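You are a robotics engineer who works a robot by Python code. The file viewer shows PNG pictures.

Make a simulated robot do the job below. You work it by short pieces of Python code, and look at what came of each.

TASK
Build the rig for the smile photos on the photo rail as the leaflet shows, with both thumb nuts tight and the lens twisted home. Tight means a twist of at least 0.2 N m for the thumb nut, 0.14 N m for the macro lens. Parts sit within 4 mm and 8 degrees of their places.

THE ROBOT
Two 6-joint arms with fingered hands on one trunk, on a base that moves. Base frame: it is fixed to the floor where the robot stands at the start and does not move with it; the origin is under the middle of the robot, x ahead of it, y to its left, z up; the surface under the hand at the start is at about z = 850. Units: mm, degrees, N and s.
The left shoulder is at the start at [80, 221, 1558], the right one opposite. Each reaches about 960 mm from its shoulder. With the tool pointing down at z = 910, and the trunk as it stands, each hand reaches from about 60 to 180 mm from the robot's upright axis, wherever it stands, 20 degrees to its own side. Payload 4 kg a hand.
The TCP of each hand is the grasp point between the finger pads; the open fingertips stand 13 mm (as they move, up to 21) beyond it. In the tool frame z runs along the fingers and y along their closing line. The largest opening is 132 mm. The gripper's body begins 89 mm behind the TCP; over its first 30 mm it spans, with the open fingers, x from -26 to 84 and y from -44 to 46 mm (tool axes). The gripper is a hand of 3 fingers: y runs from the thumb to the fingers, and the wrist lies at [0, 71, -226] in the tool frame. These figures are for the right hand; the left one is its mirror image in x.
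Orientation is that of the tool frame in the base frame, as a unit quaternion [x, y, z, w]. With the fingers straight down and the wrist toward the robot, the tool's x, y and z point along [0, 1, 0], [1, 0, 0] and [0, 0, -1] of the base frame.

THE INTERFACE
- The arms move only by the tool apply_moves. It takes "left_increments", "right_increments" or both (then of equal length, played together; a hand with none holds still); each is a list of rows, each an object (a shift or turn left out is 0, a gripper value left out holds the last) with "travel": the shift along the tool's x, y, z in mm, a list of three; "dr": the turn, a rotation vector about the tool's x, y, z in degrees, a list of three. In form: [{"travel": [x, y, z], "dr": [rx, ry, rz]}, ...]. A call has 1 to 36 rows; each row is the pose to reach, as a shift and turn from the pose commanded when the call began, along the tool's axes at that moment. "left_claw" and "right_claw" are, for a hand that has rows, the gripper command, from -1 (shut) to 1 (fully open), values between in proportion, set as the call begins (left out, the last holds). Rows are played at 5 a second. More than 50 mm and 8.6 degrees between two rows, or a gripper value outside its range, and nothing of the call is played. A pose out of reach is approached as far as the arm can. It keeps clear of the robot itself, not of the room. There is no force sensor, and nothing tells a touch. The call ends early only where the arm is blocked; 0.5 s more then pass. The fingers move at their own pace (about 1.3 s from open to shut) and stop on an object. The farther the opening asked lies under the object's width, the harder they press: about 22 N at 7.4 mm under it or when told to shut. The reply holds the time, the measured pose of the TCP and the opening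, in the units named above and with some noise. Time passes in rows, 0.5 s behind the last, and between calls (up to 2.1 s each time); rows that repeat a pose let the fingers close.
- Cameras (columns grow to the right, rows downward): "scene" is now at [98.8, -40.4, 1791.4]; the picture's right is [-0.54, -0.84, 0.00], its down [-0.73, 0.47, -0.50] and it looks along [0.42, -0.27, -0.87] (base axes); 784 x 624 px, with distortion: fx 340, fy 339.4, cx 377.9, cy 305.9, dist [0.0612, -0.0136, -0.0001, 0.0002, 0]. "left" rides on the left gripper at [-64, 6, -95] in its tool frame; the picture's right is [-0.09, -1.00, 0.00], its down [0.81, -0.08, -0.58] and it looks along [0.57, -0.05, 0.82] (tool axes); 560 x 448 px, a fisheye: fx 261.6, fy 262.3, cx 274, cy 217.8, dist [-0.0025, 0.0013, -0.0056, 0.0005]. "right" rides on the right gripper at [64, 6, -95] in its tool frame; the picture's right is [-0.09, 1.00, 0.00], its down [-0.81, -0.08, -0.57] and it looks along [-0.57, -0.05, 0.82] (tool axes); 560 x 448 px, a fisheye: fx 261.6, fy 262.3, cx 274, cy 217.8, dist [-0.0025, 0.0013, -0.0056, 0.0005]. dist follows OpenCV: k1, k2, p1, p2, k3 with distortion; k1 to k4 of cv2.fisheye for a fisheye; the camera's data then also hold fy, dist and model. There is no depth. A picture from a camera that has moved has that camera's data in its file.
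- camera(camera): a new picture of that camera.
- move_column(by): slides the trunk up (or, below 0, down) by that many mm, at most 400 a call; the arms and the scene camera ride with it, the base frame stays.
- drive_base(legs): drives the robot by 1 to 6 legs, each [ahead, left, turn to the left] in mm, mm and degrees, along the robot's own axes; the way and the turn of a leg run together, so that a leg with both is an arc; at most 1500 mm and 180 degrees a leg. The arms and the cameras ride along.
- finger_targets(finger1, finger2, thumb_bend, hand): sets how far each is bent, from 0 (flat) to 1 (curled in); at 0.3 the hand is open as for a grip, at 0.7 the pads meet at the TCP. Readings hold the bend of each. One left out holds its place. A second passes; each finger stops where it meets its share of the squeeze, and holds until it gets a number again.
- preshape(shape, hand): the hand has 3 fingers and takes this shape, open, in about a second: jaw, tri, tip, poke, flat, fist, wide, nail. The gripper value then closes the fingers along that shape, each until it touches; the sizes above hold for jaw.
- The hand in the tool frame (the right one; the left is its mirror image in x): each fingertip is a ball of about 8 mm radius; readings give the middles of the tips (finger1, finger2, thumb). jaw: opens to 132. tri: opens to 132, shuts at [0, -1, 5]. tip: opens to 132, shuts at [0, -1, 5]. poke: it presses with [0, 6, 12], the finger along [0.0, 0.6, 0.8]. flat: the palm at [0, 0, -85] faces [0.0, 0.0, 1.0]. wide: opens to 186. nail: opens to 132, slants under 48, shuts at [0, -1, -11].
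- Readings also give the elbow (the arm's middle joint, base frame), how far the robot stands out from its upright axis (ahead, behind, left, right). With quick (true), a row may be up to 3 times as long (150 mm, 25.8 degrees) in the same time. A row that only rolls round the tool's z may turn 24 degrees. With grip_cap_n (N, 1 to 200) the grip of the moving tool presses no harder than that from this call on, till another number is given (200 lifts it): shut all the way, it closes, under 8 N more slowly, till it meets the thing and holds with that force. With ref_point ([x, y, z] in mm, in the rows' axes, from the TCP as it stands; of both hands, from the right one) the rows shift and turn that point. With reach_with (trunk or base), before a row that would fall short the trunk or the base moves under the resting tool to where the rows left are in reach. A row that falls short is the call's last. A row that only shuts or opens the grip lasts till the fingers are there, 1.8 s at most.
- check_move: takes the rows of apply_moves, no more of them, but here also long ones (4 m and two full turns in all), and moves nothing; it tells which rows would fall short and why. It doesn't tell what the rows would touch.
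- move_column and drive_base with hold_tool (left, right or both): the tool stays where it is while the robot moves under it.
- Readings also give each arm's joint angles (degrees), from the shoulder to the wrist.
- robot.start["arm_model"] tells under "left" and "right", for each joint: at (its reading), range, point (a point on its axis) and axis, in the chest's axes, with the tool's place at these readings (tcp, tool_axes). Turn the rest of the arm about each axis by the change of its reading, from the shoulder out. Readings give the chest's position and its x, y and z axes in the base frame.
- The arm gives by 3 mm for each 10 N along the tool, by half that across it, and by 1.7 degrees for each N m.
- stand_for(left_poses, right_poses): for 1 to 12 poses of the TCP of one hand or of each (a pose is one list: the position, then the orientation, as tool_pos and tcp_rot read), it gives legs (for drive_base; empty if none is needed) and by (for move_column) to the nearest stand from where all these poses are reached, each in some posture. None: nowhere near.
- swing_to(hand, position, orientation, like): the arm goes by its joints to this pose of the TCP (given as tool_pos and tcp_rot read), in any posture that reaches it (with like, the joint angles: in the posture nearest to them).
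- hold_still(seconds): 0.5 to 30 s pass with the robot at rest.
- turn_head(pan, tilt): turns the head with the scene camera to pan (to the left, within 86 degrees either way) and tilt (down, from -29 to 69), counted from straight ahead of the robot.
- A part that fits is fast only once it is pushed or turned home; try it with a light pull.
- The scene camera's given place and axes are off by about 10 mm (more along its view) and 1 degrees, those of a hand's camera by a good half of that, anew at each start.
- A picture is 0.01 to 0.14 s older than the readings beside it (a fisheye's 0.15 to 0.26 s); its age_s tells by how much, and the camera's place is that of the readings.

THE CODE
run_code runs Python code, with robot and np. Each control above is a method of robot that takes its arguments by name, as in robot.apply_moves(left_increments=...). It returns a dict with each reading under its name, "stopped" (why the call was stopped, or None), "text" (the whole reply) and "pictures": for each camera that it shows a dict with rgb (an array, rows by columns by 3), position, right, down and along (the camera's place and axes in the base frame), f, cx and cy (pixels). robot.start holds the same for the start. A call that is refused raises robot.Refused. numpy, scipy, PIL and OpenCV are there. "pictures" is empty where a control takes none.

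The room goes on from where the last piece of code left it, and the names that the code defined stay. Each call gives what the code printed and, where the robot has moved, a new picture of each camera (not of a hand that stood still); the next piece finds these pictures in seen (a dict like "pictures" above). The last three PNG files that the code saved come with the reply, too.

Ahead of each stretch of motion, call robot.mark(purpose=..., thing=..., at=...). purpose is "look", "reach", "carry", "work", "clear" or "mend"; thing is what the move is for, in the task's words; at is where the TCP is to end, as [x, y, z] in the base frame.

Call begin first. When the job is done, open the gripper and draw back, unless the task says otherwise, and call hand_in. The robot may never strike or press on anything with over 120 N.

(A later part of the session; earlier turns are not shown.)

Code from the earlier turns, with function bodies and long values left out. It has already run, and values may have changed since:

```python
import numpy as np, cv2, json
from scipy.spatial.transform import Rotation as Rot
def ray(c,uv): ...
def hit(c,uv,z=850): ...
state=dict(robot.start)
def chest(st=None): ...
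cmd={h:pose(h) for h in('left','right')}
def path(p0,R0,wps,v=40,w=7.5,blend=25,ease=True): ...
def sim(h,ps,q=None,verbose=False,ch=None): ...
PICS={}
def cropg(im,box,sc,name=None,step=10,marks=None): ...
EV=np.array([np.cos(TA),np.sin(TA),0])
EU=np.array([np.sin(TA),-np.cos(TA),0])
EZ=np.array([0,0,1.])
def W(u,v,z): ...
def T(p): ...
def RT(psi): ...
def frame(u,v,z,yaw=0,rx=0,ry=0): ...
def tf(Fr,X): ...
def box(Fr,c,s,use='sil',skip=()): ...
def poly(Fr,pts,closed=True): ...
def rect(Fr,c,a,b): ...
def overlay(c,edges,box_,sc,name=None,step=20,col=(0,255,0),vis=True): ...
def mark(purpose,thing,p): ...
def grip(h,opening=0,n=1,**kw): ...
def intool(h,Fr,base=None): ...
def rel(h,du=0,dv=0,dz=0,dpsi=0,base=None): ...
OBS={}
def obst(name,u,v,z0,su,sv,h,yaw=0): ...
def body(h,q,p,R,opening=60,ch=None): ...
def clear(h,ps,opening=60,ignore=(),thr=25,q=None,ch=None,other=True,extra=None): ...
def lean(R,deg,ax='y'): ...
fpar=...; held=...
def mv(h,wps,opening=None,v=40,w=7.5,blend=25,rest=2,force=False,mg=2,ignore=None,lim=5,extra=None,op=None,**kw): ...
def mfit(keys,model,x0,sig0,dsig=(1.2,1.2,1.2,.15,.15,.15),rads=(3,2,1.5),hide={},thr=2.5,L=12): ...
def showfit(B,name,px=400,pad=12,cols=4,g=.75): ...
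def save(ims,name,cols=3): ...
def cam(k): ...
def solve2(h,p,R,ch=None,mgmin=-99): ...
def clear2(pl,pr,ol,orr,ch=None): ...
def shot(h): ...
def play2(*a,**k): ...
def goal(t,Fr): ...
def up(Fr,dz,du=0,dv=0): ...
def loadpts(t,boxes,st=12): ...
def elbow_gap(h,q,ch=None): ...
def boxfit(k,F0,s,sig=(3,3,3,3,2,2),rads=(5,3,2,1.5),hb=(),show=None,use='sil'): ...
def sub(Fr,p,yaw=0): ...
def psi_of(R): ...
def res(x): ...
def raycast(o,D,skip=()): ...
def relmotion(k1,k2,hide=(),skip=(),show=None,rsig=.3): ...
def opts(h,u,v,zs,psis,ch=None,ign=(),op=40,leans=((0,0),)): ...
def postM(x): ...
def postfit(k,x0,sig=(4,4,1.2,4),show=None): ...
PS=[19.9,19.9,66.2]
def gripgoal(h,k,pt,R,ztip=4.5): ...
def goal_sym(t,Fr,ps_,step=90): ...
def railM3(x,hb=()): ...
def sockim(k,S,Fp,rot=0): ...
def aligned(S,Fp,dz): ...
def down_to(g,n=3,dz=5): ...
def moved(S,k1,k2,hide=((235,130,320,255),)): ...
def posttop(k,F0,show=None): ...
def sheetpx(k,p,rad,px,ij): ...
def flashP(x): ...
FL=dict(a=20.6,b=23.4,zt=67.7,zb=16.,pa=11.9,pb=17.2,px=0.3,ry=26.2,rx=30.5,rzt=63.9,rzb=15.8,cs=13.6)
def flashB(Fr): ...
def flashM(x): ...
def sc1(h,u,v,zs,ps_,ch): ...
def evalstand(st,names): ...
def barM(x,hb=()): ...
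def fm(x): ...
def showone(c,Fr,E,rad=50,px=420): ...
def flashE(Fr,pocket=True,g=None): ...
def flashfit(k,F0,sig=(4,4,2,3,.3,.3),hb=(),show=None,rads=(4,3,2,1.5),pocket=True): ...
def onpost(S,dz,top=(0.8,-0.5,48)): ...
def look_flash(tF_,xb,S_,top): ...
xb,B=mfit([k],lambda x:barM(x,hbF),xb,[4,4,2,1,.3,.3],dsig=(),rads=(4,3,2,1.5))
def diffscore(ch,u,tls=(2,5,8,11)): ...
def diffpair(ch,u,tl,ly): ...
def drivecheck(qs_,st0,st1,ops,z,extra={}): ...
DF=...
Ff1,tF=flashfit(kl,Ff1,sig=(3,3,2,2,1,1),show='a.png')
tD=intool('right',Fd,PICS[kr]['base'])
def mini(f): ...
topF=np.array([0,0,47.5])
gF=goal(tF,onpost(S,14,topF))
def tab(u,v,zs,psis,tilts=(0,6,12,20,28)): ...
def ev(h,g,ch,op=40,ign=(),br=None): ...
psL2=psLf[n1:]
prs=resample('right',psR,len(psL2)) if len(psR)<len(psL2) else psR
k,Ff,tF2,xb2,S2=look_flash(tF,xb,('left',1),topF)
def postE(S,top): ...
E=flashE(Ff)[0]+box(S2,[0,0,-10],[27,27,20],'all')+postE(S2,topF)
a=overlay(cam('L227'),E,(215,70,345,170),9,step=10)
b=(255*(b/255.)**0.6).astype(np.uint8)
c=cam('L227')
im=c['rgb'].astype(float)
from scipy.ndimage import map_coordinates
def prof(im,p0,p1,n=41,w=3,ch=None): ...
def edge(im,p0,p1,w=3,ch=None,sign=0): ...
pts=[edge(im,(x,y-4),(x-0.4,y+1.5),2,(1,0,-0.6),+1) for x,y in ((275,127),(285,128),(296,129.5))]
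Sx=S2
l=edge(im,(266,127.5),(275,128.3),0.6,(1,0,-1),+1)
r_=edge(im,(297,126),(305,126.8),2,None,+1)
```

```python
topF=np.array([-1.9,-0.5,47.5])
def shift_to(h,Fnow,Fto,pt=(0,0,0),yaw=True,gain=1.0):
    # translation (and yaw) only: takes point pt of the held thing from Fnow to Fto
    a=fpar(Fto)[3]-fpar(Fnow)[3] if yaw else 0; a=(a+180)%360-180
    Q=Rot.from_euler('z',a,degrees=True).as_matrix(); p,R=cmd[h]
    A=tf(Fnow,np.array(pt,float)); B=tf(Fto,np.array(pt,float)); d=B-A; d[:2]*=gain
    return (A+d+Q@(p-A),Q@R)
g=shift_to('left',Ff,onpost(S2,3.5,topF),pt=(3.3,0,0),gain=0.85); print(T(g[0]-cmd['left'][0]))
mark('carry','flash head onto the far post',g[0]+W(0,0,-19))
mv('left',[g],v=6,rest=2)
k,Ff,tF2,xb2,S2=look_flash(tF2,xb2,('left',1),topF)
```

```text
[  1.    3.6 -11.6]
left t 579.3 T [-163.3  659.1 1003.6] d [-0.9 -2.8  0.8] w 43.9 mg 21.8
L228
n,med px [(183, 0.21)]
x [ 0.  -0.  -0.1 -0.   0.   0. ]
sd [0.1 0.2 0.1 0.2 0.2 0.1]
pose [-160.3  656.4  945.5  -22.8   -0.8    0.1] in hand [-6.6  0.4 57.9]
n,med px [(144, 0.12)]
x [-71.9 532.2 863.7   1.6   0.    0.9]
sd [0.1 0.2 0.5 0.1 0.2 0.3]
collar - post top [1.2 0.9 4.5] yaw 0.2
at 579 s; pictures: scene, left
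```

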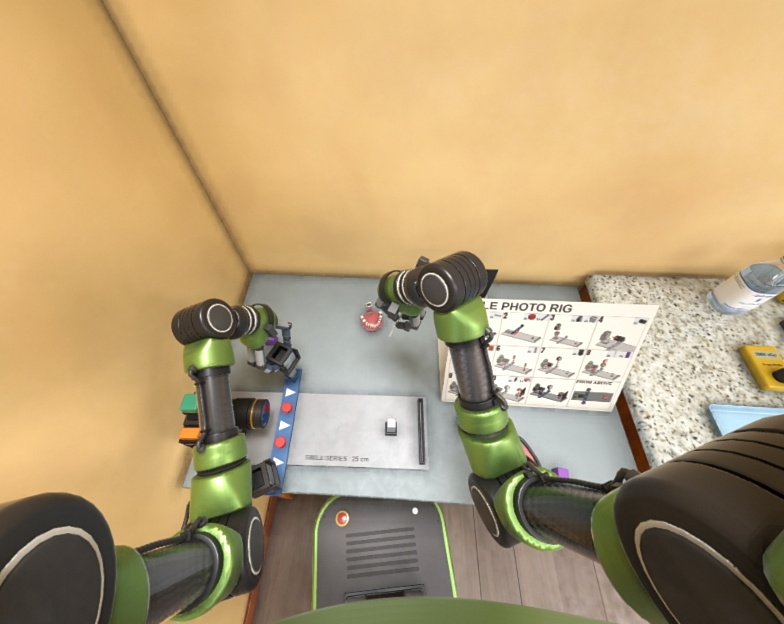

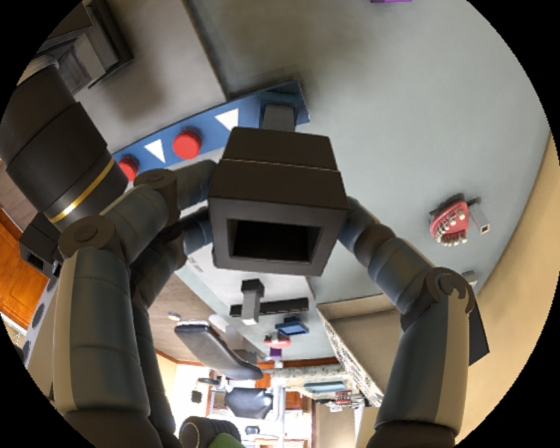

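```python
d=S2[1]@np.array([-0.5,-0.6,0]); d[2]=0
g1=(cmd['left'][0]+d+W(0,0,-3),cmd['left'][1]); g2=(g1[0]+W(0,0,-10),g1[1])
mv('left',[g1,g2],v=4,rest=2,blend=2)
k,Ff,tF3,xb3,S3=look_flash(tF2,xb2,('left',1),topF)
```

```text
left t 580.9 T [-163.7  660.2  990.3] d [-0.6 -1.4  0.5] w 43.9 mg 22.4
L229
n,med px [(185, 0.2)]
x [ 0.5  0.1 -0.   0.1  0.1 -0.4]
sd [0.1 0.2 0.1 0.2 0.2 0.1]
pose [-160.4  656.7  932.3  -22.8   -0.6   -0.3] in hand [-6.1  0.3 58. ]
n,med px [(120, 0.08)]
x [-71.3 533.3 863.6   1.6   0.1   1. ]
sd [0.1 0.2 0.5 0.1 0.2 0.3]
collar - post top [ 0.9  0.1 -8.9] yaw 0.2
at 581 s; pictures: scene, left
```

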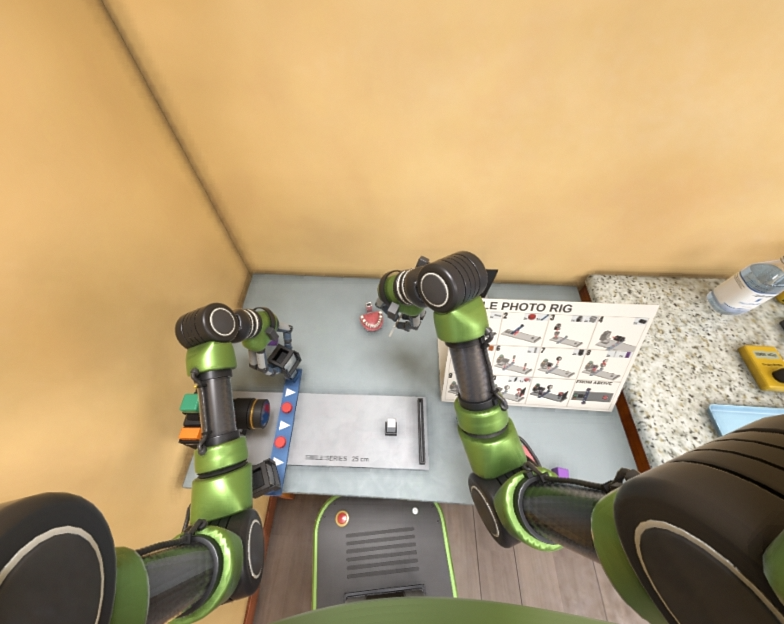

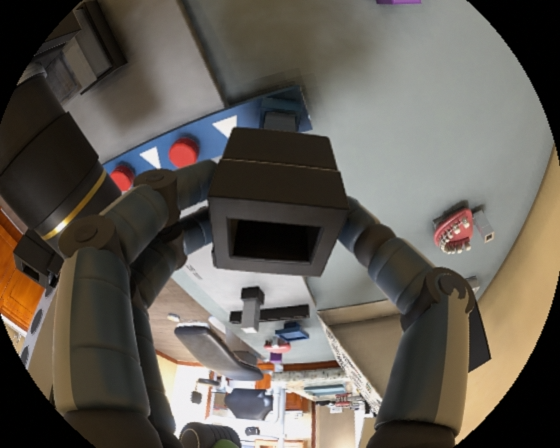

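```python
mv('left',[rel('left',dz=-7)],v=4,rest=1)
mark('clear','far flash head',cmd['left'][0])
grip('left',66,n=2)
k=shot('left')
FF,t=flashfit(k,up(Ff,-9.3),sig=(1.5,1.5,2,1.5,1.5,1.5),show='a.png')
hbF=[(b[0],b[1],np.array(b[2])+1.5) for b in flashE(FF)[1]]
xb4,B=mfit([k],lambda x:barM(x,hbF),xb3,(4,4,2,1,0.3,0.3),dsig=(),rads=(4,3,2,1.5))
S4=sub(frame(*xb4),[-82.9,124.6,28.4],-24.6)
print('collar rel socket',(S4[1].T@(tf(FF,np.array([FL['cx'],0,0]))-S4[0])).round(1))
```

```text
left t 581.9 T [-164.   659.4  982.2] d [-0.9 -2.1 -0.6] w 43.9 mg 23.5
left t 583.4 pos [676.4 -55.6 983.7] d_cmd [-2.6  2.   0.9] rot_err [ 0.1 -0.2  0.2] w 65.2 stopped None q [  8.2  -3.6   0.  112.9  30.3 -82.5 147.8]
   T [-164.2  658.5  983.7] tips [[-13.0, 41.2, 4.1], [11.9, 41.2, 4.6], [-0.7, -41.7, 3.8]]
L230
n,med px [(207, 0.29)]
x [ 0.6 -1.3  0.1 -0.8 -0.2 -1. ]
sd [0.1 0.1 0.1 0.2 0.1 0.1]
pose [-160.4  655.3  923.2  -23.5   -0.8   -1.3] in hand [-6.2  0.2 60.2]
n,med px [(115, 0.08)]
x [-71.9 532.9 864.    1.7   0.4   1.1]
sd [0.1 0.2 0.5 0.1 0.2 0.3]
collar rel socket [ 0.2 -0.7 28.5]
at 583 s; pictures: scene, left, a.png
```

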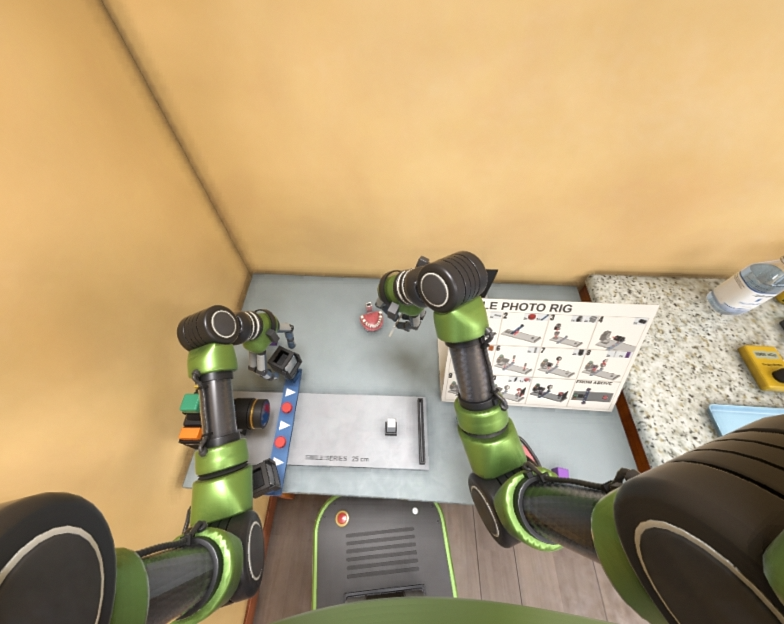

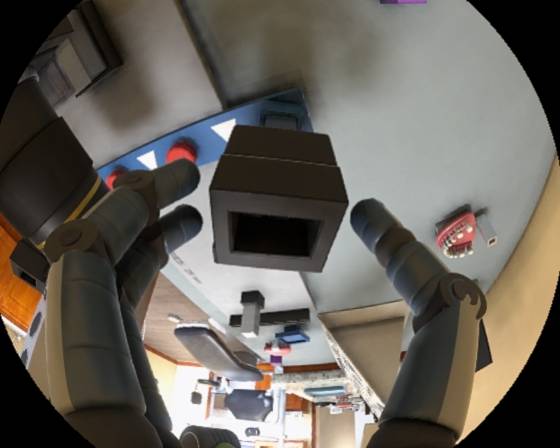

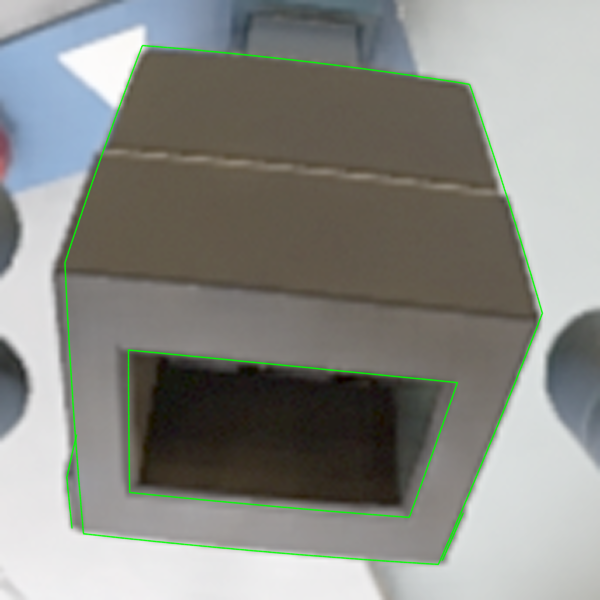

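```python
FFar=frame(-160.2,655.5,923.2,-23.3)
u_,v_,_=T(tf(FFar,np.array([3.7,0,0]))); obst('flashF',u_,v_,941,52,53,52,-23.3)
print(fpar(OBS['purple1'][0]))
for lx in (-8,-6,6,8):
    R=lean(RT(91.2),lx,'x'); print(lx,(R[:,2]@np.c_[EU,EV,EZ]).round(2),ev('left',(W(-245,764,884),R),chest(),55,('purple1',)),'| place',ev('left',(W(-160,655,1008),lean(RT(156.7),lx,'x')),chest(),40,('flashF',)))
# refit the held diffuser
Fd,tD2=boxfit('R226',sub(held('R226',tD),[0,0.8,0]),DF,sig=(1,1.5,1,1.5,1.5,1.5),show='a.png')
print(tD2[1])
```

```text
[-245.   764.   869.     1.2    0.     0. ]
-8 [-0.1 -0.  -1. ] m19 e99 j4=64 j6=-95 j7=74 {'wallL/arm': 29} | place m20 e45 j4=116 j6=-86 j7=151 {}
-6 [-0.1 -0.  -1. ] m18 e99 j4=63 j6=-96 j7=73 {'wallL/arm': 21} | place m20 e44 j4=117 j6=-85 j7=151 {}
6 [ 0.1  0.  -1. ] m15 e99 j4=54 j6=-99 j7=68 {'wallL/arm': -23} | place m25 e41 j4=121 j6=-74 j7=144 {}
8 [ 0.1  0.  -1. ] m15 e99 j4=52 j6=-99 j7=67 {'wallL/arm': -30} | place m24 e39 j4=122 j6=-72 j7=143 {}
n,med px [(48, 0.09)]
x [ 0.9  0.8  0.6 -3.   1.1 -0.6]
sd [0.6 0.1 0.7 0.2 0.1 0.8]
pose [ 102.4  710.2 1068.6 -115.6  -12.1    7. ] in hand [-0.7 -8.6 61.9]
[[-1.  -0.1  0. ]
 [-0.1  1.   0.1]
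 [-0.   0.1 -1. ]]
at 583 s; pictures: a.png
```

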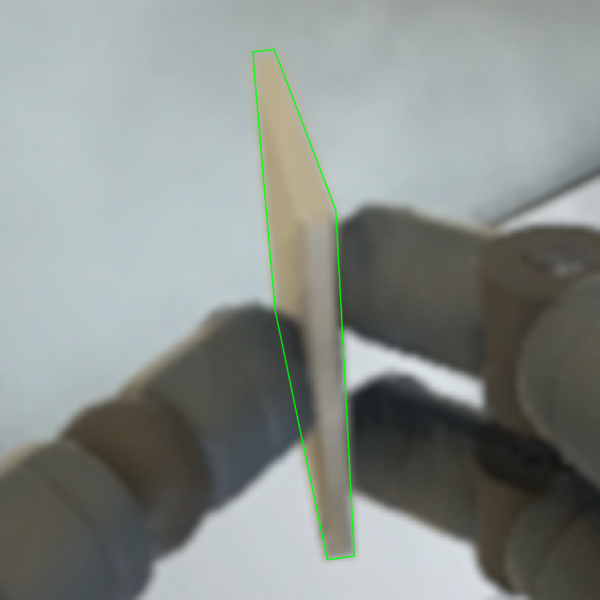

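```python
kr=shot('right'); print(state['right_fingertips'],state['right_gripper_width'],state['right_bend'])
ims=[]
for k in ('R223','R224',kr):
    Fx=held(k,tD2)
    ims.append(overlay(cam(k),box(Fx,[0,0,32.75],DF,'all'),(240,120,300,265),8,step=10))
ims.append(cropg(cam(kr)['rgb'],(240,120,300,265),8))
save(ims,'a.png',cols=4)
```

```text
R231
[[11.2, 7.5, 4.8], [-12.6, 6.2, 4.6], [0.4, -9.0, 2.7]] 0.6 [0.7, 0.71, 0.69]
at 583 s; pictures: a.png
```

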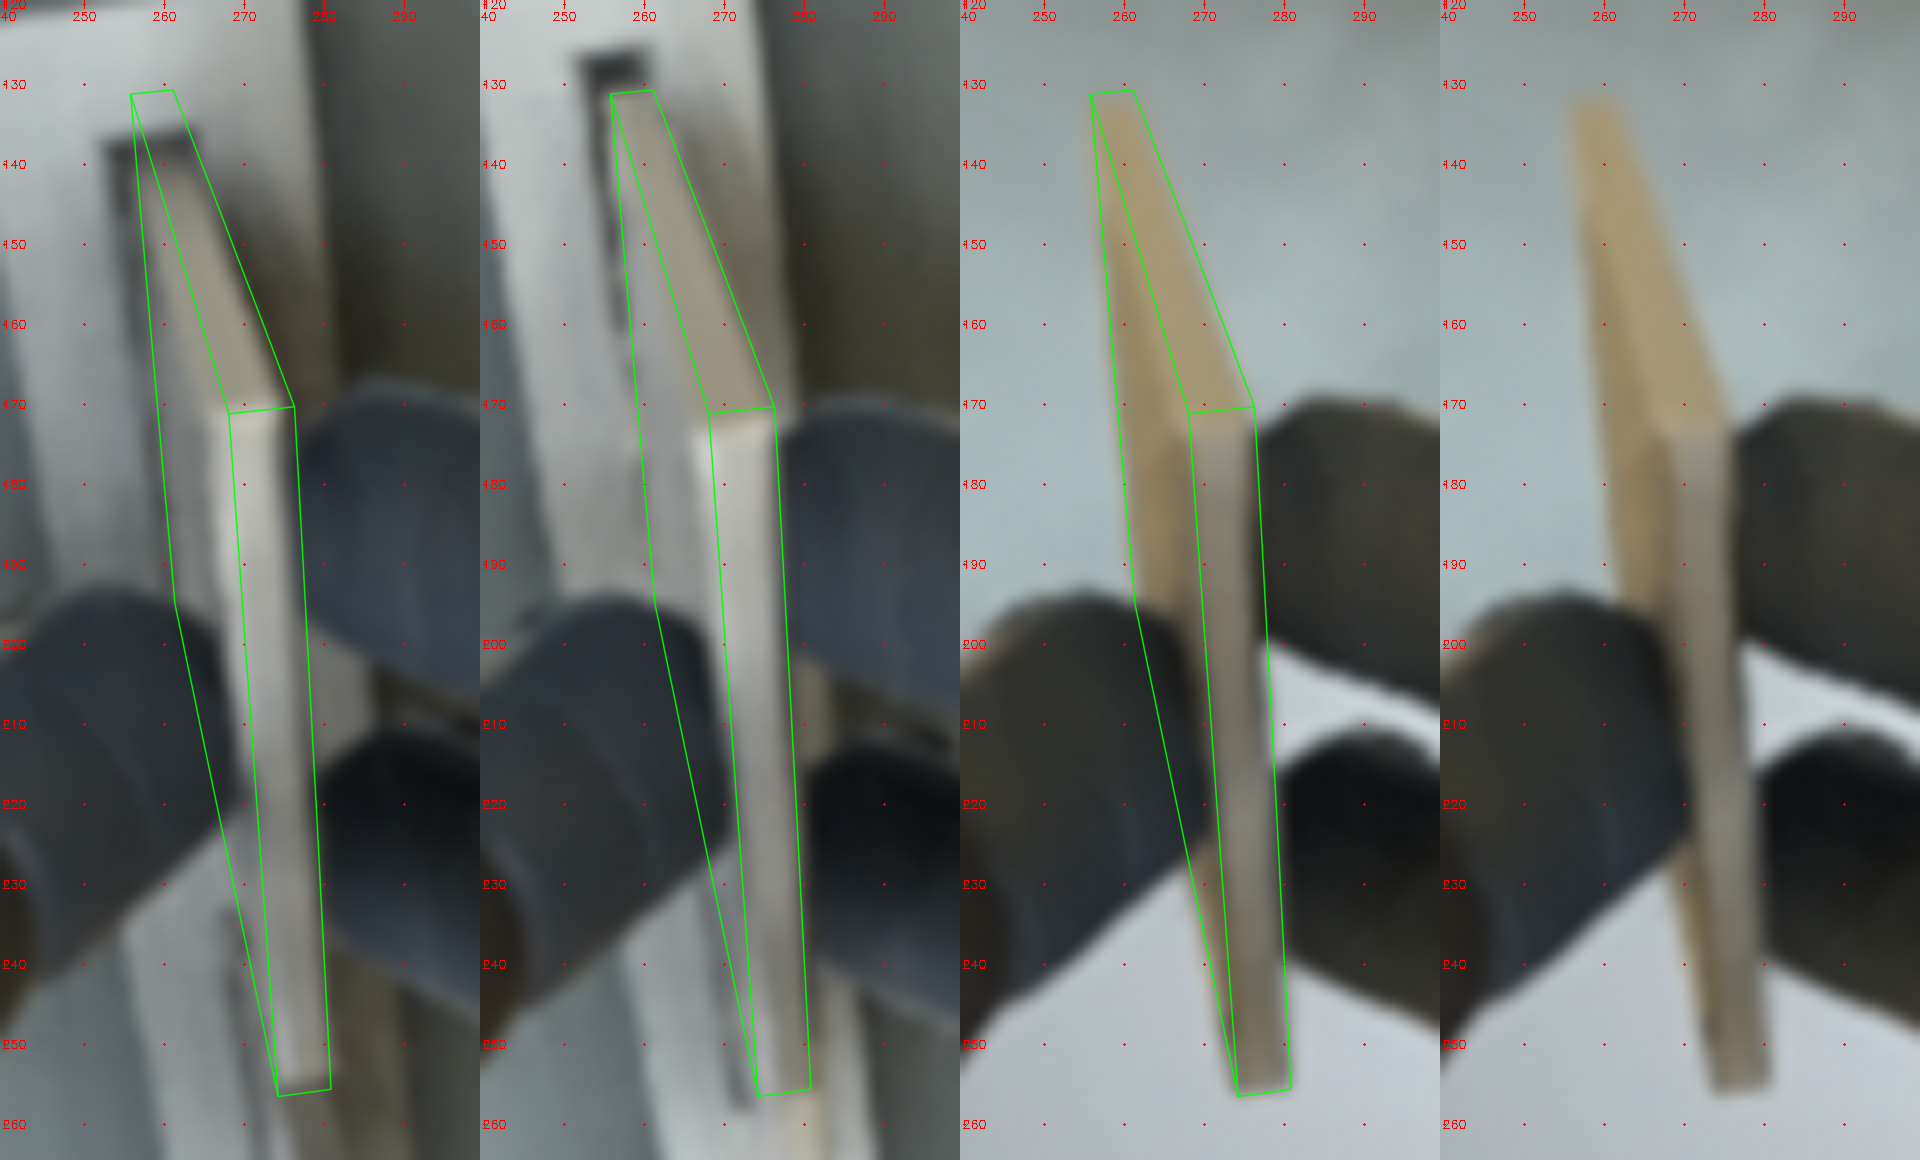

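```python
def dF(F0,x): return (F0[0]+F0[1]@np.array(x[:3]),F0[1]@Rot.from_rotvec(np.radians([x[4],x[5],x[3]])).as_matrix())
def diffM(F0,use='all'):
    def m(x):
        Fr=dF(F0,x); s=[x[6],x[7],x[8]]
        E=box(Fr,[0,0,s[2]/2],s,use)
        return E,[]
    return m
F0=held(kr,tD2)
x,B=mfit([kr],diffM(F0),[0,0,0,0,0,0,46.7,3.4,65.5],(1,1,1,1.5,1.5,1.5,0.7,0.3,1.0),dsig=(),rads=(4,3,2,1.5),L=6)
showfit(B,'a.png',700)
Fd=dF(F0,x); tD3=intool('right',Fd,PICS[kr]['base']); print(np.round(tD3[0],2),np.round(tD3[1],3)); DF2=list(x[6:9]); print(np.round(DF2,2))
```

```text
n,med px [(70, 0.12)]
x [ 0.5  0.2  0.1  0.6  0.5 -0.4 46.3  3.9 65.3]
sd [0.5 0.1 0.8 0.2 0.1 0.8 0.6 0.1 0.8]
[-1.2 -8.4 61.8] [[-1.  -0.   0. ]
 [-0.   1.   0.1]
 [-0.   0.1 -1. ]]
[46.3  3.9 65.3]
at 583 s; pictures: a.png
```

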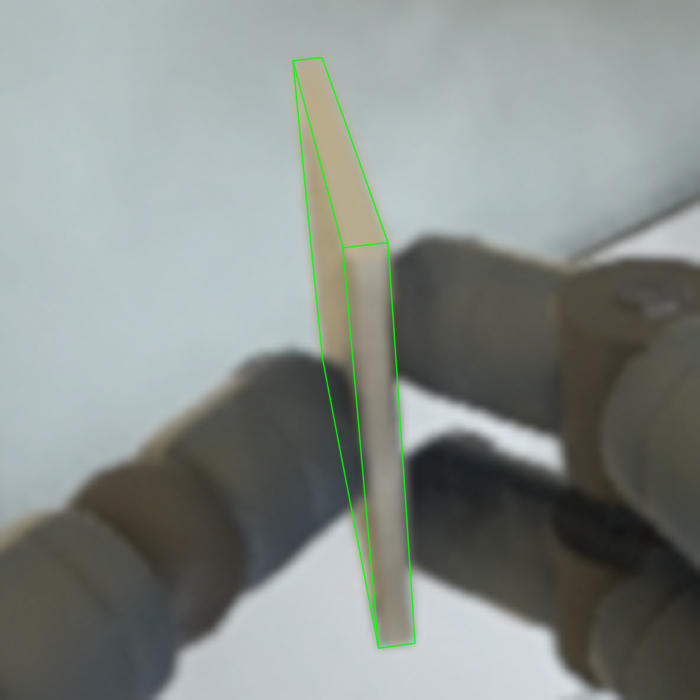

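```python
tD=tD3; DF=DF2; ldD=loadpts(tD,[([0,0,32.6],[46.7,4.2,65.5])])
def slotfr(Ff,z,x=24.5,y=0,s=-90): return sub(Ff,[x,y,z],s)
gD=goal(tD,slotfr(FFar,69.7+13)); print(T(gD[0]),psi_of(gD[1]),ev('right',gD,chest(),3))
RP=lean(RT(91.2),-7,'x')
gP=(W(-245,764,922),RP)
pl=path(*cmd['left'],[rel('left',dz=40,du=-4,dv=2),(W(-215,725,1010),lean(RT(120),-4,'x')),(W(-243,760,960),lean(RT(96),-7,'x')),gP],v=30,w=7.5,blend=20)
m=clear('left',pl,(66,55),thr=30,other=False)
pr=path(*cmd['right'],[up(gD,30,du=40,dv=8),gD],v=22,w=7.5,blend=25)
print(len(pl),len(pr))
n=max(len(pl),len(pr))+2
pl=pl+[pl[-1]]*(n-len(pl)); pr=[cmd['right']]*(n-2-len(pr))+pr+[pr[-1]]*2
m=clear('right',pr,3,extra=ldD,thr=30,other=False)
clear2(pl,pr,66,3)
```

```text
[-137.4  645.8 1068.3] -111.0 m5 e24 j4=93 j6=-85 j7=166 {}
left rows 13 margin 10.3 err 0.0 near {('flashF', 'fin'): (2, 0), ('wallL', 'arm'): (24, 12), ('purple1', 'fin'): (25, 12)} qend [  10.   22.    0.   71.   32. -102.   77.]
13 14
right rows 16 margin 5.4 err 0.0 near {('flashF', 'load'): (13, 15)} qend [-46.  23.   0.  94.   7. -85. 167.]
arm gap 14 at 13
at 583 s; pictures: none, as the robot has not moved
```

```python
def gapinfo(gl,gr,ol,orr,ql=None,qr=None,ch=None):
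    ql=ql if ql is not None else [q for q in solve2('left',gl[0],gl[1],ch) if q[5]<0][0]
    qr=qr if qr is not None else [q for q in solve2('right',gr[0],gr[1],ch) if q[5]<0][0]
    out=[]
    for na,A in zip(('arm','hand','fin'),body('left',ql,gl[0],gl[1],ol,ch)):
        for nb,B in zip(('arm','hand','fin'),body('right',qr,gr[0],gr[1],orr,ch)):
            D=np.linalg.norm(A[:,None,:3]-B[None,:,:3],axis=2)-A[:,None,3]-B[None,:,3]
            i,j=np.unravel_index(D.argmin(),D.shape); out.append((int(D.min()),na,nb,T(A[i,:3]).round(0).tolist(),float(A[i,3]),T(B[j,:3]).round(0).tolist(),float(B[j,3])))
    return sorted(out)[:2]
gDs=goal(tD,slotfr(FFar,26))
for gl in (gP,(W(-245,764,884),RP),(W(-245,764,922),RT(-90))):
    print(gapinfo(gl,gD,55,3)); print(gapinfo(gl,gDs,55,3)); print()
```

```text
[(14, 'arm', 'hand', [-241.0, 620.0, 1146.0], 42.0, [-168.0, 655.0, 1170.0], 28.0), (17, 'arm', 'fin', [-241.0, 620.0, 1146.0], 42.0, [-185.0, 663.0, 1136.0], 11.333333333333334)]
[(6, 'arm', 'arm', [-241.0, 620.0, 1146.0], 42.0, [-155.0, 650.0, 1145.0], 42.0), (17, 'arm', 'hand', [-241.0, 620.0, 1146.0], 42.0, [-168.0, 655.0, 1113.0], 28.0)]

[(14, 'arm', 'fin', [-252.0, 656.0, 1124.0], 38.0, [-191.0, 666.0, 1105.0], 12.0), (22, 'arm', 'hand', [-241.0, 620.0, 1126.0], 42.0, [-168.0, 655.0, 1170.0], 28.0)]
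[(8, 'arm', 'arm', [-241.0, 620.0, 1126.0], 42.0, [-155.0, 650.0, 1145.0], 42.0), (12, 'arm', 'hand', [-241.0, 620.0, 1126.0], 42.0, [-168.0, 655.0, 1113.0], 28.0)]

[(-35, 'arm', 'hand', [-163.0, 651.0, 1140.0], 38.0, [-168.0, 655.0, 1170.0], 28.0), (-25, 'arm', 'fin', [-163.0, 651.0, 1140.0], 38.0, [-182.0, 661.0, 1151.0], 11.0)]
[(-69, 'arm', 'arm', [-163.0, 651.0, 1140.0], 38.0, [-155.0, 650.0, 1145.0], 42.0), (-38, 'arm', 'hand', [-163.0, 651.0, 1140.0], 38.0, [-168.0, 655.0, 1113.0], 28.0)]
at 583 s; pictures: none, as the robot has not moved
```

```python
for psi,lx in ((181.2,0),(181.2,8),(181.2,-8),(1.2,0),(1.2,-10),(1.2,10)):
    R=lean(RT(psi),lx,'x')
    print(psi,lx,ev('left',(W(-245,764,884),R),chest(),45,('purple1',)),ev('left',(W(-245,764,930),R),chest(),45,('purple1',)),'| place',ev('left',(W(-160,655,1008),lean(RT(66.7),lx,'x')),chest(),40,('flashF',)),ev('left',(W(-160,655,1040),lean(RT(66.7),lx,'x')),chest(),40,('flashF',)))
c=cam('L230'); 
def pocketE(Fr,d,a=11.9,b=17.4,a2=11.0,b2=16.2):
    E=rect(Fr,[0.4,0,69.7],2*a,2*b)+rect(Fr,[0.4,0,69.7-d],2*a2,2*b2); return E
a=overlay(c,pocketE(FF,24),(205,190,345,280),8)
b=cropg((255*(c['rgb']/255.)**0.45).astype(np.uint8),(205,190,345,280),8)
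save([a,b],'a.png',cols=1)
```

```text
181.2 0 m10 e66 j4=81 j6=-52 j7=161 {} m8 e66 j4=89 j6=-59 j7=163 {} | place -- --
181.2 8 m14 e57 j4=85 j6=-43 j7=157 {} m11 e57 j4=93 j6=-51 j7=160 {} | place -- --
181.2 -8 m7 e77 j4=76 j6=-59 j7=164 {} m6 e77 j4=84 j6=-66 j7=165 {} | place -- --
1.2 0 -- -- | place -- --
1.2 -10 m1 e99 j4=58 j6=-113 j7=-12 {} -- | place -- --
1.2 10 -- -- | place -- --
at 583 s; pictures: a.png
```

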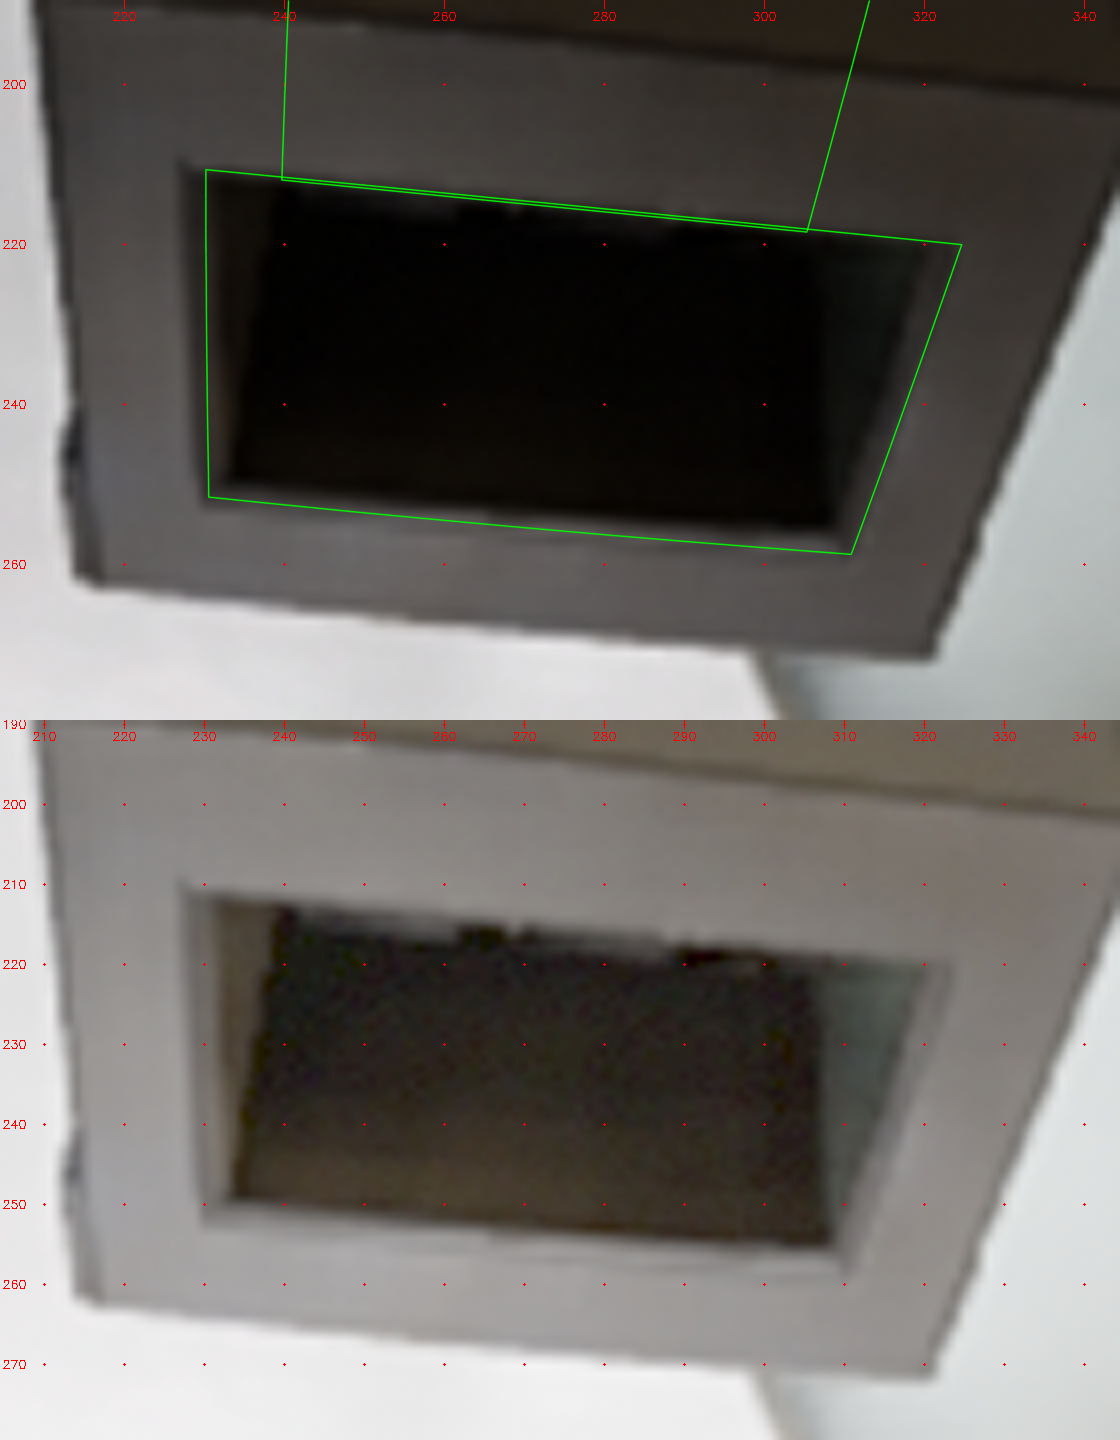

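```python
for (u,v,z,psi,lx,ly) in [(-250,600,1080,157,0,11),(-260,580,1100,157,0,0),(-270,560,1100,170,0,0),(-280,600,1060,157,0,0),(-280,620,1040,150,0,0),(-290,620,1060,165,0,0),(-280,580,1100,140,0,0),(-295,640,1020,170,0,0)]:
    g=(W(u,v,z),lean(lean(RT(psi),lx,'x'),ly,'y'))
    e=ev('left',g,chest(),55)
    print((u,v,z,psi),e, '' if e=='--' else (gapinfo(g,gD,55,3)[0][:3],gapinfo(g,gDs,55,3)[0][:3]))
```

```text
(-250, 600, 1080, 157) m10 e56 j4=125 j6=-104 j7=144 {'wallL/arm': -6, 'wallL/hand': 29, 'trigger/fin': 24} ((23, 'fin', 'fin'), (28, 'fin', 'hand'))
(-260, 580, 1100, 157) m11 e45 j4=135 j6=-103 j7=139 {'wallL/arm': 23} ((37, 'fin', 'fin'), (30, 'fin', 'arm'))
(-270, 560, 1100, 170) m8 e36 j4=138 j6=-99 j7=146 {'wallL/arm': 28, 'wallL/hand': 23, 'trigger/fin': 30} ((63, 'fin', 'hand'), (56, 'fin', 'arm'))
(-280, 600, 1060, 157) m17 e47 j4=126 j6=-97 j7=134 {'wallL/arm': 4, 'wallL/hand': 16, 'shoe/fin': 24, 'camtop/fin': 24, 'card/fin': 22, 'trigger/fin': 5} ((43, 'fin', 'fin'), (50, 'fin', 'hand'))
(-280, 620, 1040, 150) m18 e51 j4=120 j6=-96 j7=128 {'wallL/arm': -4, 'wallL/hand': 19, 'cammain/fin': 23, 'shoe/fin': 28, 'camera/fin': 22, 'camtop/fin': 25, 'card/fin': 8, 'trigger/fin': 17} ((39, 'fin', 'fin'), (42, 'fin', 'fin'))
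(-290, 620, 1060, 165) m21 e51 j4=124 j6=-93 j7=141 {'wallL/arm': 2, 'wallL/hand': 4, 'card/fin': 24, 'trigger/fin': 20} ((54, 'arm', 'arm'), (62, 'hand', 'arm'))
(-280, 580, 1100, 140) m1 e57 j4=130 j6=-113 j7=125 {'wallL/arm': -14, 'wallL/hand': 25, 'trigger/fin': 30} ((46, 'fin', 'hand'), (38, 'fin', 'arm'))
(-295, 640, 1020, 170) m28 e50 j4=117 j6=-83 j7=143 {'wallL/arm': 4, 'wallL/hand': -2, 'cammain/fin': 24, 'camera/fin': 18, 'card/fin': 11, 'trigger/fin': 27} ((59, 'arm', 'hand'), (56, 'arm', 'arm'))
at 583 s; pictures: none, as the robot has not moved
```

```python
gWL=(W(-266,562,1102),RT(171))
pl=path(*cmd['left'],[rel('left',dz=34,du=-5,dv=2),(W(-205,620,1078),lean(RT(164),4,'y')),gWL],v=24,w=7.5,blend=20)
m=clear('left',pl,66,thr=32,other=False)
pr=path(*cmd['right'],[up(gD,28,du=45,dv=8),gD],v=24,w=7.5,blend=25)
print(len(pl),len(pr))
n=len(pr)+3
pl=pl+[pl[-1]]*(n-len(pl)); pr=[cmd['right']]*1+pr+[pr[-1]]*2
m=clear('right',pr,3,extra=ldD,thr=30,other=False)
clear2(pl,pr,66,3)
print([int(elbow_gap('right',q)) for q in sim('right',pr)[1]],[int(elbow_gap('left',q)) for q in sim('left',pl)[1]])
t=play2(pl,pr,check=True,pad=True)
```

```text
left rows 11 margin 7.8 err 0.0 near {('flashF', 'fin'): (2, 0), ('trigger', 'fin'): (28, 8), ('wallL', 'hand'): (27, 10)} qend [ 26.  -8.   0. 139.  26. -99. 148.]
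11 13
right rows 16 margin 5.4 err 0.0 near {('flashF', 'load'): (13, 15)} qend [-46.  23.   0.  94.   7. -85. 167.]
arm gap 59 at 13
[40, 40, 38, 36, 34, 31, 30, 28, 27, 26, 26, 25, 24, 24, 24, 24] [47, 48, 48, 47, 46, 44, 43, 41, 39, 37, 36, 36, 36, 36, 36, 36]
L [7.8 0. ] R [5.4 0. ] 16
every row is in reach
left fingertips at the last pose, as now bent (base frame): [[585.0, 103.0, 1096.0], [574.0, 82.0, 1096.0], [653.0, 54.0, 1097.0]]
right fingertips at the last pose, as now bent (base frame): [[658.0, -90.0, 1064.0], [641.0, -73.0, 1063.0], [660.0, -69.0, 1064.0]]
at 583 s; pictures: scene
```

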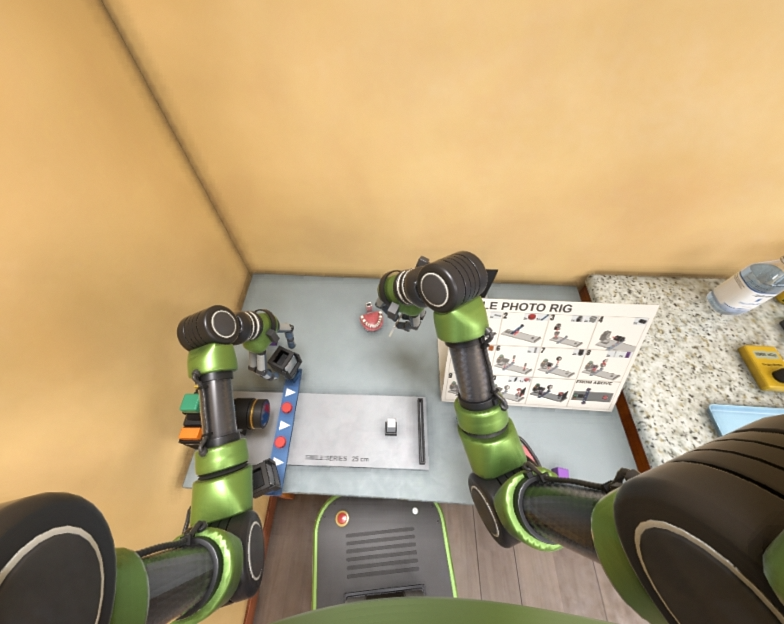

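```python
mark('carry','diffuser to the far flash head',gD[0])
r=play2(pl,pr,pad=True)
kr=shot('right'); kl=shot('left')
print(state['right_fingertips'])
F0=held(kr,tD)
x,B=mfit([kr],diffM(F0),[0,0,0,0,0,0]+list(DF),(0.6,0.6,0.5,1.5,1.5,1.0,0.01,0.01,0.01),dsig=(),rads=(3,2,1.5),L=6)
Fd=dF(F0,x); print(fpar(Fd))
E=flashE(FFar)[0]+box(Fd,[0,0,DF[2]/2],DF,'all')
overlay(cam(kr),E,(190,60,330,220),7,'a.png',step=10);
```

```text
left t 587.4 pos [ 615.9   73.7 1102.5] d_cmd [-1.7  1.9  0.5] rot_err [ 0.   0.2 -0.3] w 65.3 stopped None q [ 27.2  -8.7   0.  140.3  27.3 -99.7 147.8]
right t 587.4 pos [ 653.5  -76.3 1068.8] d_cmd [-2.3  0.6  0.5] rot_err [ 0.1  0.1 -0.2] w 1.0 stopped None q [-46.9  22.6   0.   95.5   6.6 -86.  167.4]
R232
L233
[[12.2, 7.1, 6.0], [-12.6, 6.2, 4.6], [0.4, -9.0, 2.7]]
n,med px [(59, 0.15)]
x [-0.7 -0.1  0.2 -0.4  0.3  0.7 46.3  3.9 65.3]
sd [0.3 0.1 0.4 0.2 0.1 0.6 0.  0.  0. ]
[-137.7  643.8 1007.  -113.8    0.3    0.6]
at 587 s; pictures: scene, right, left, a.png
```

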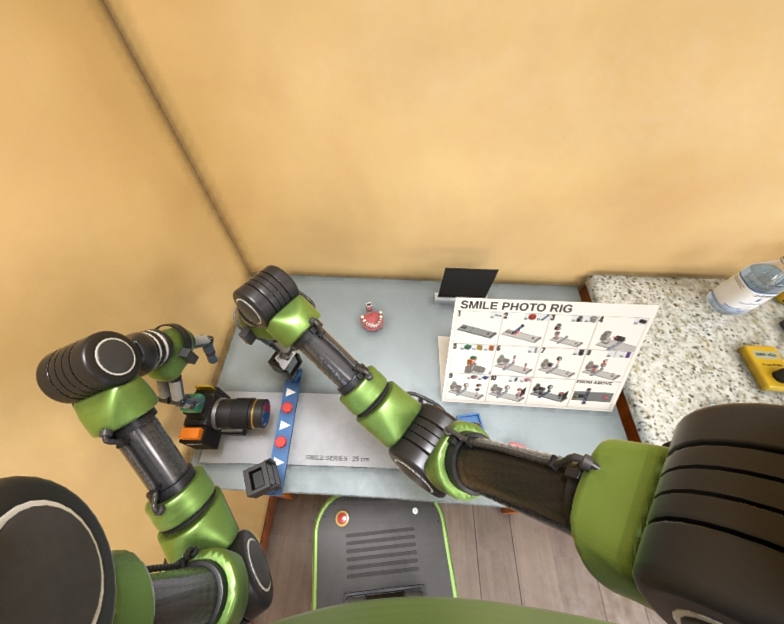

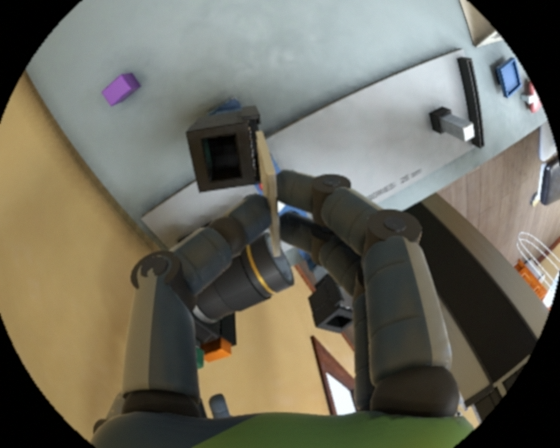

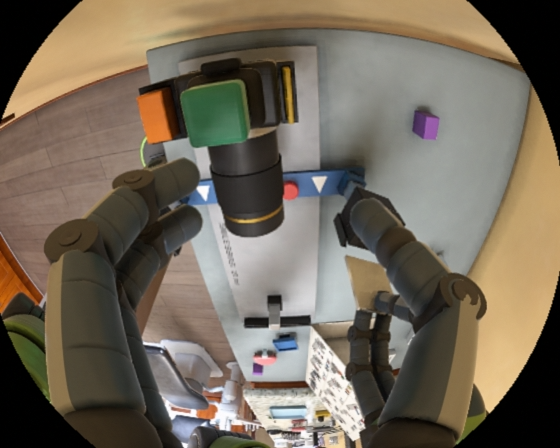

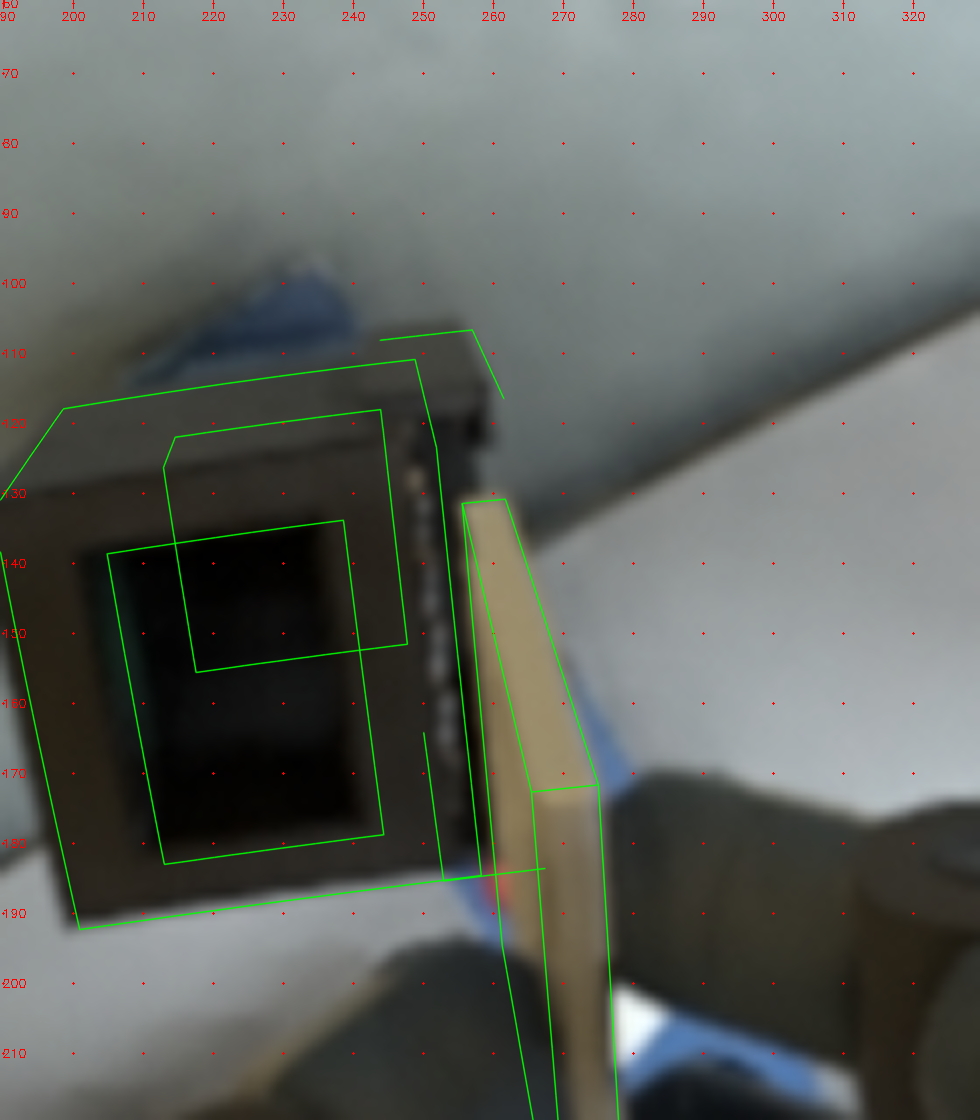

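```python
hbD=[(Fd,[0,0,DF[2]/2],np.array(DF)+1.5)]
Fr_,t=flashfit(kr,sub(FFar,[-1.5,0.5,0]),sig=(3,3,1.5,2,0.7,0.7),hb=hbD,show='b.png')
c=cam(kr)
im=(255*np.clip(c['rgb']/255.*1.6,0,1)**0.55).astype(np.uint8)
a=cropg(im,(225,98,285,200),12)
c2=dict(c); c2['rgb']=im
E=[]
for xx in (20,22,24,26,28): E+=poly(Fr_,[[xx,-26,63.9],[xx,26,63.9]],False)
for yy in (26,24,22,20,18): E+=poly(Fr_,[[18,yy,63.9],[30,yy,63.9]],False)
b=overlay(c2,E,(225,98,285,200),12,step=10,vis=False)
save([a,b],'a.png',cols=2)
print('diff bottom in flash',(Fr_[1].T@(Fd[0]-Fr_[0])).round(1),'cam',(Fr_[1].T@(c['position']-Fr_[0])).round(1))
```

```text
n,med px [(122, 0.31)]
x [ 0.5  1.6  1.3  0.4  0.7 -0.4]
sd [0.4 0.3 0.4 0.3 0.3 0.3]
pose [-160.3  657.8  924.5  -22.9    0.7   -0.4] in hand [  3.1 -45.  140.2]
diff bottom in flash [26.8 -3.1 82.4] cam [ 19.8  64.8 245.4]
at 587 s; pictures: b.png, a.png
```

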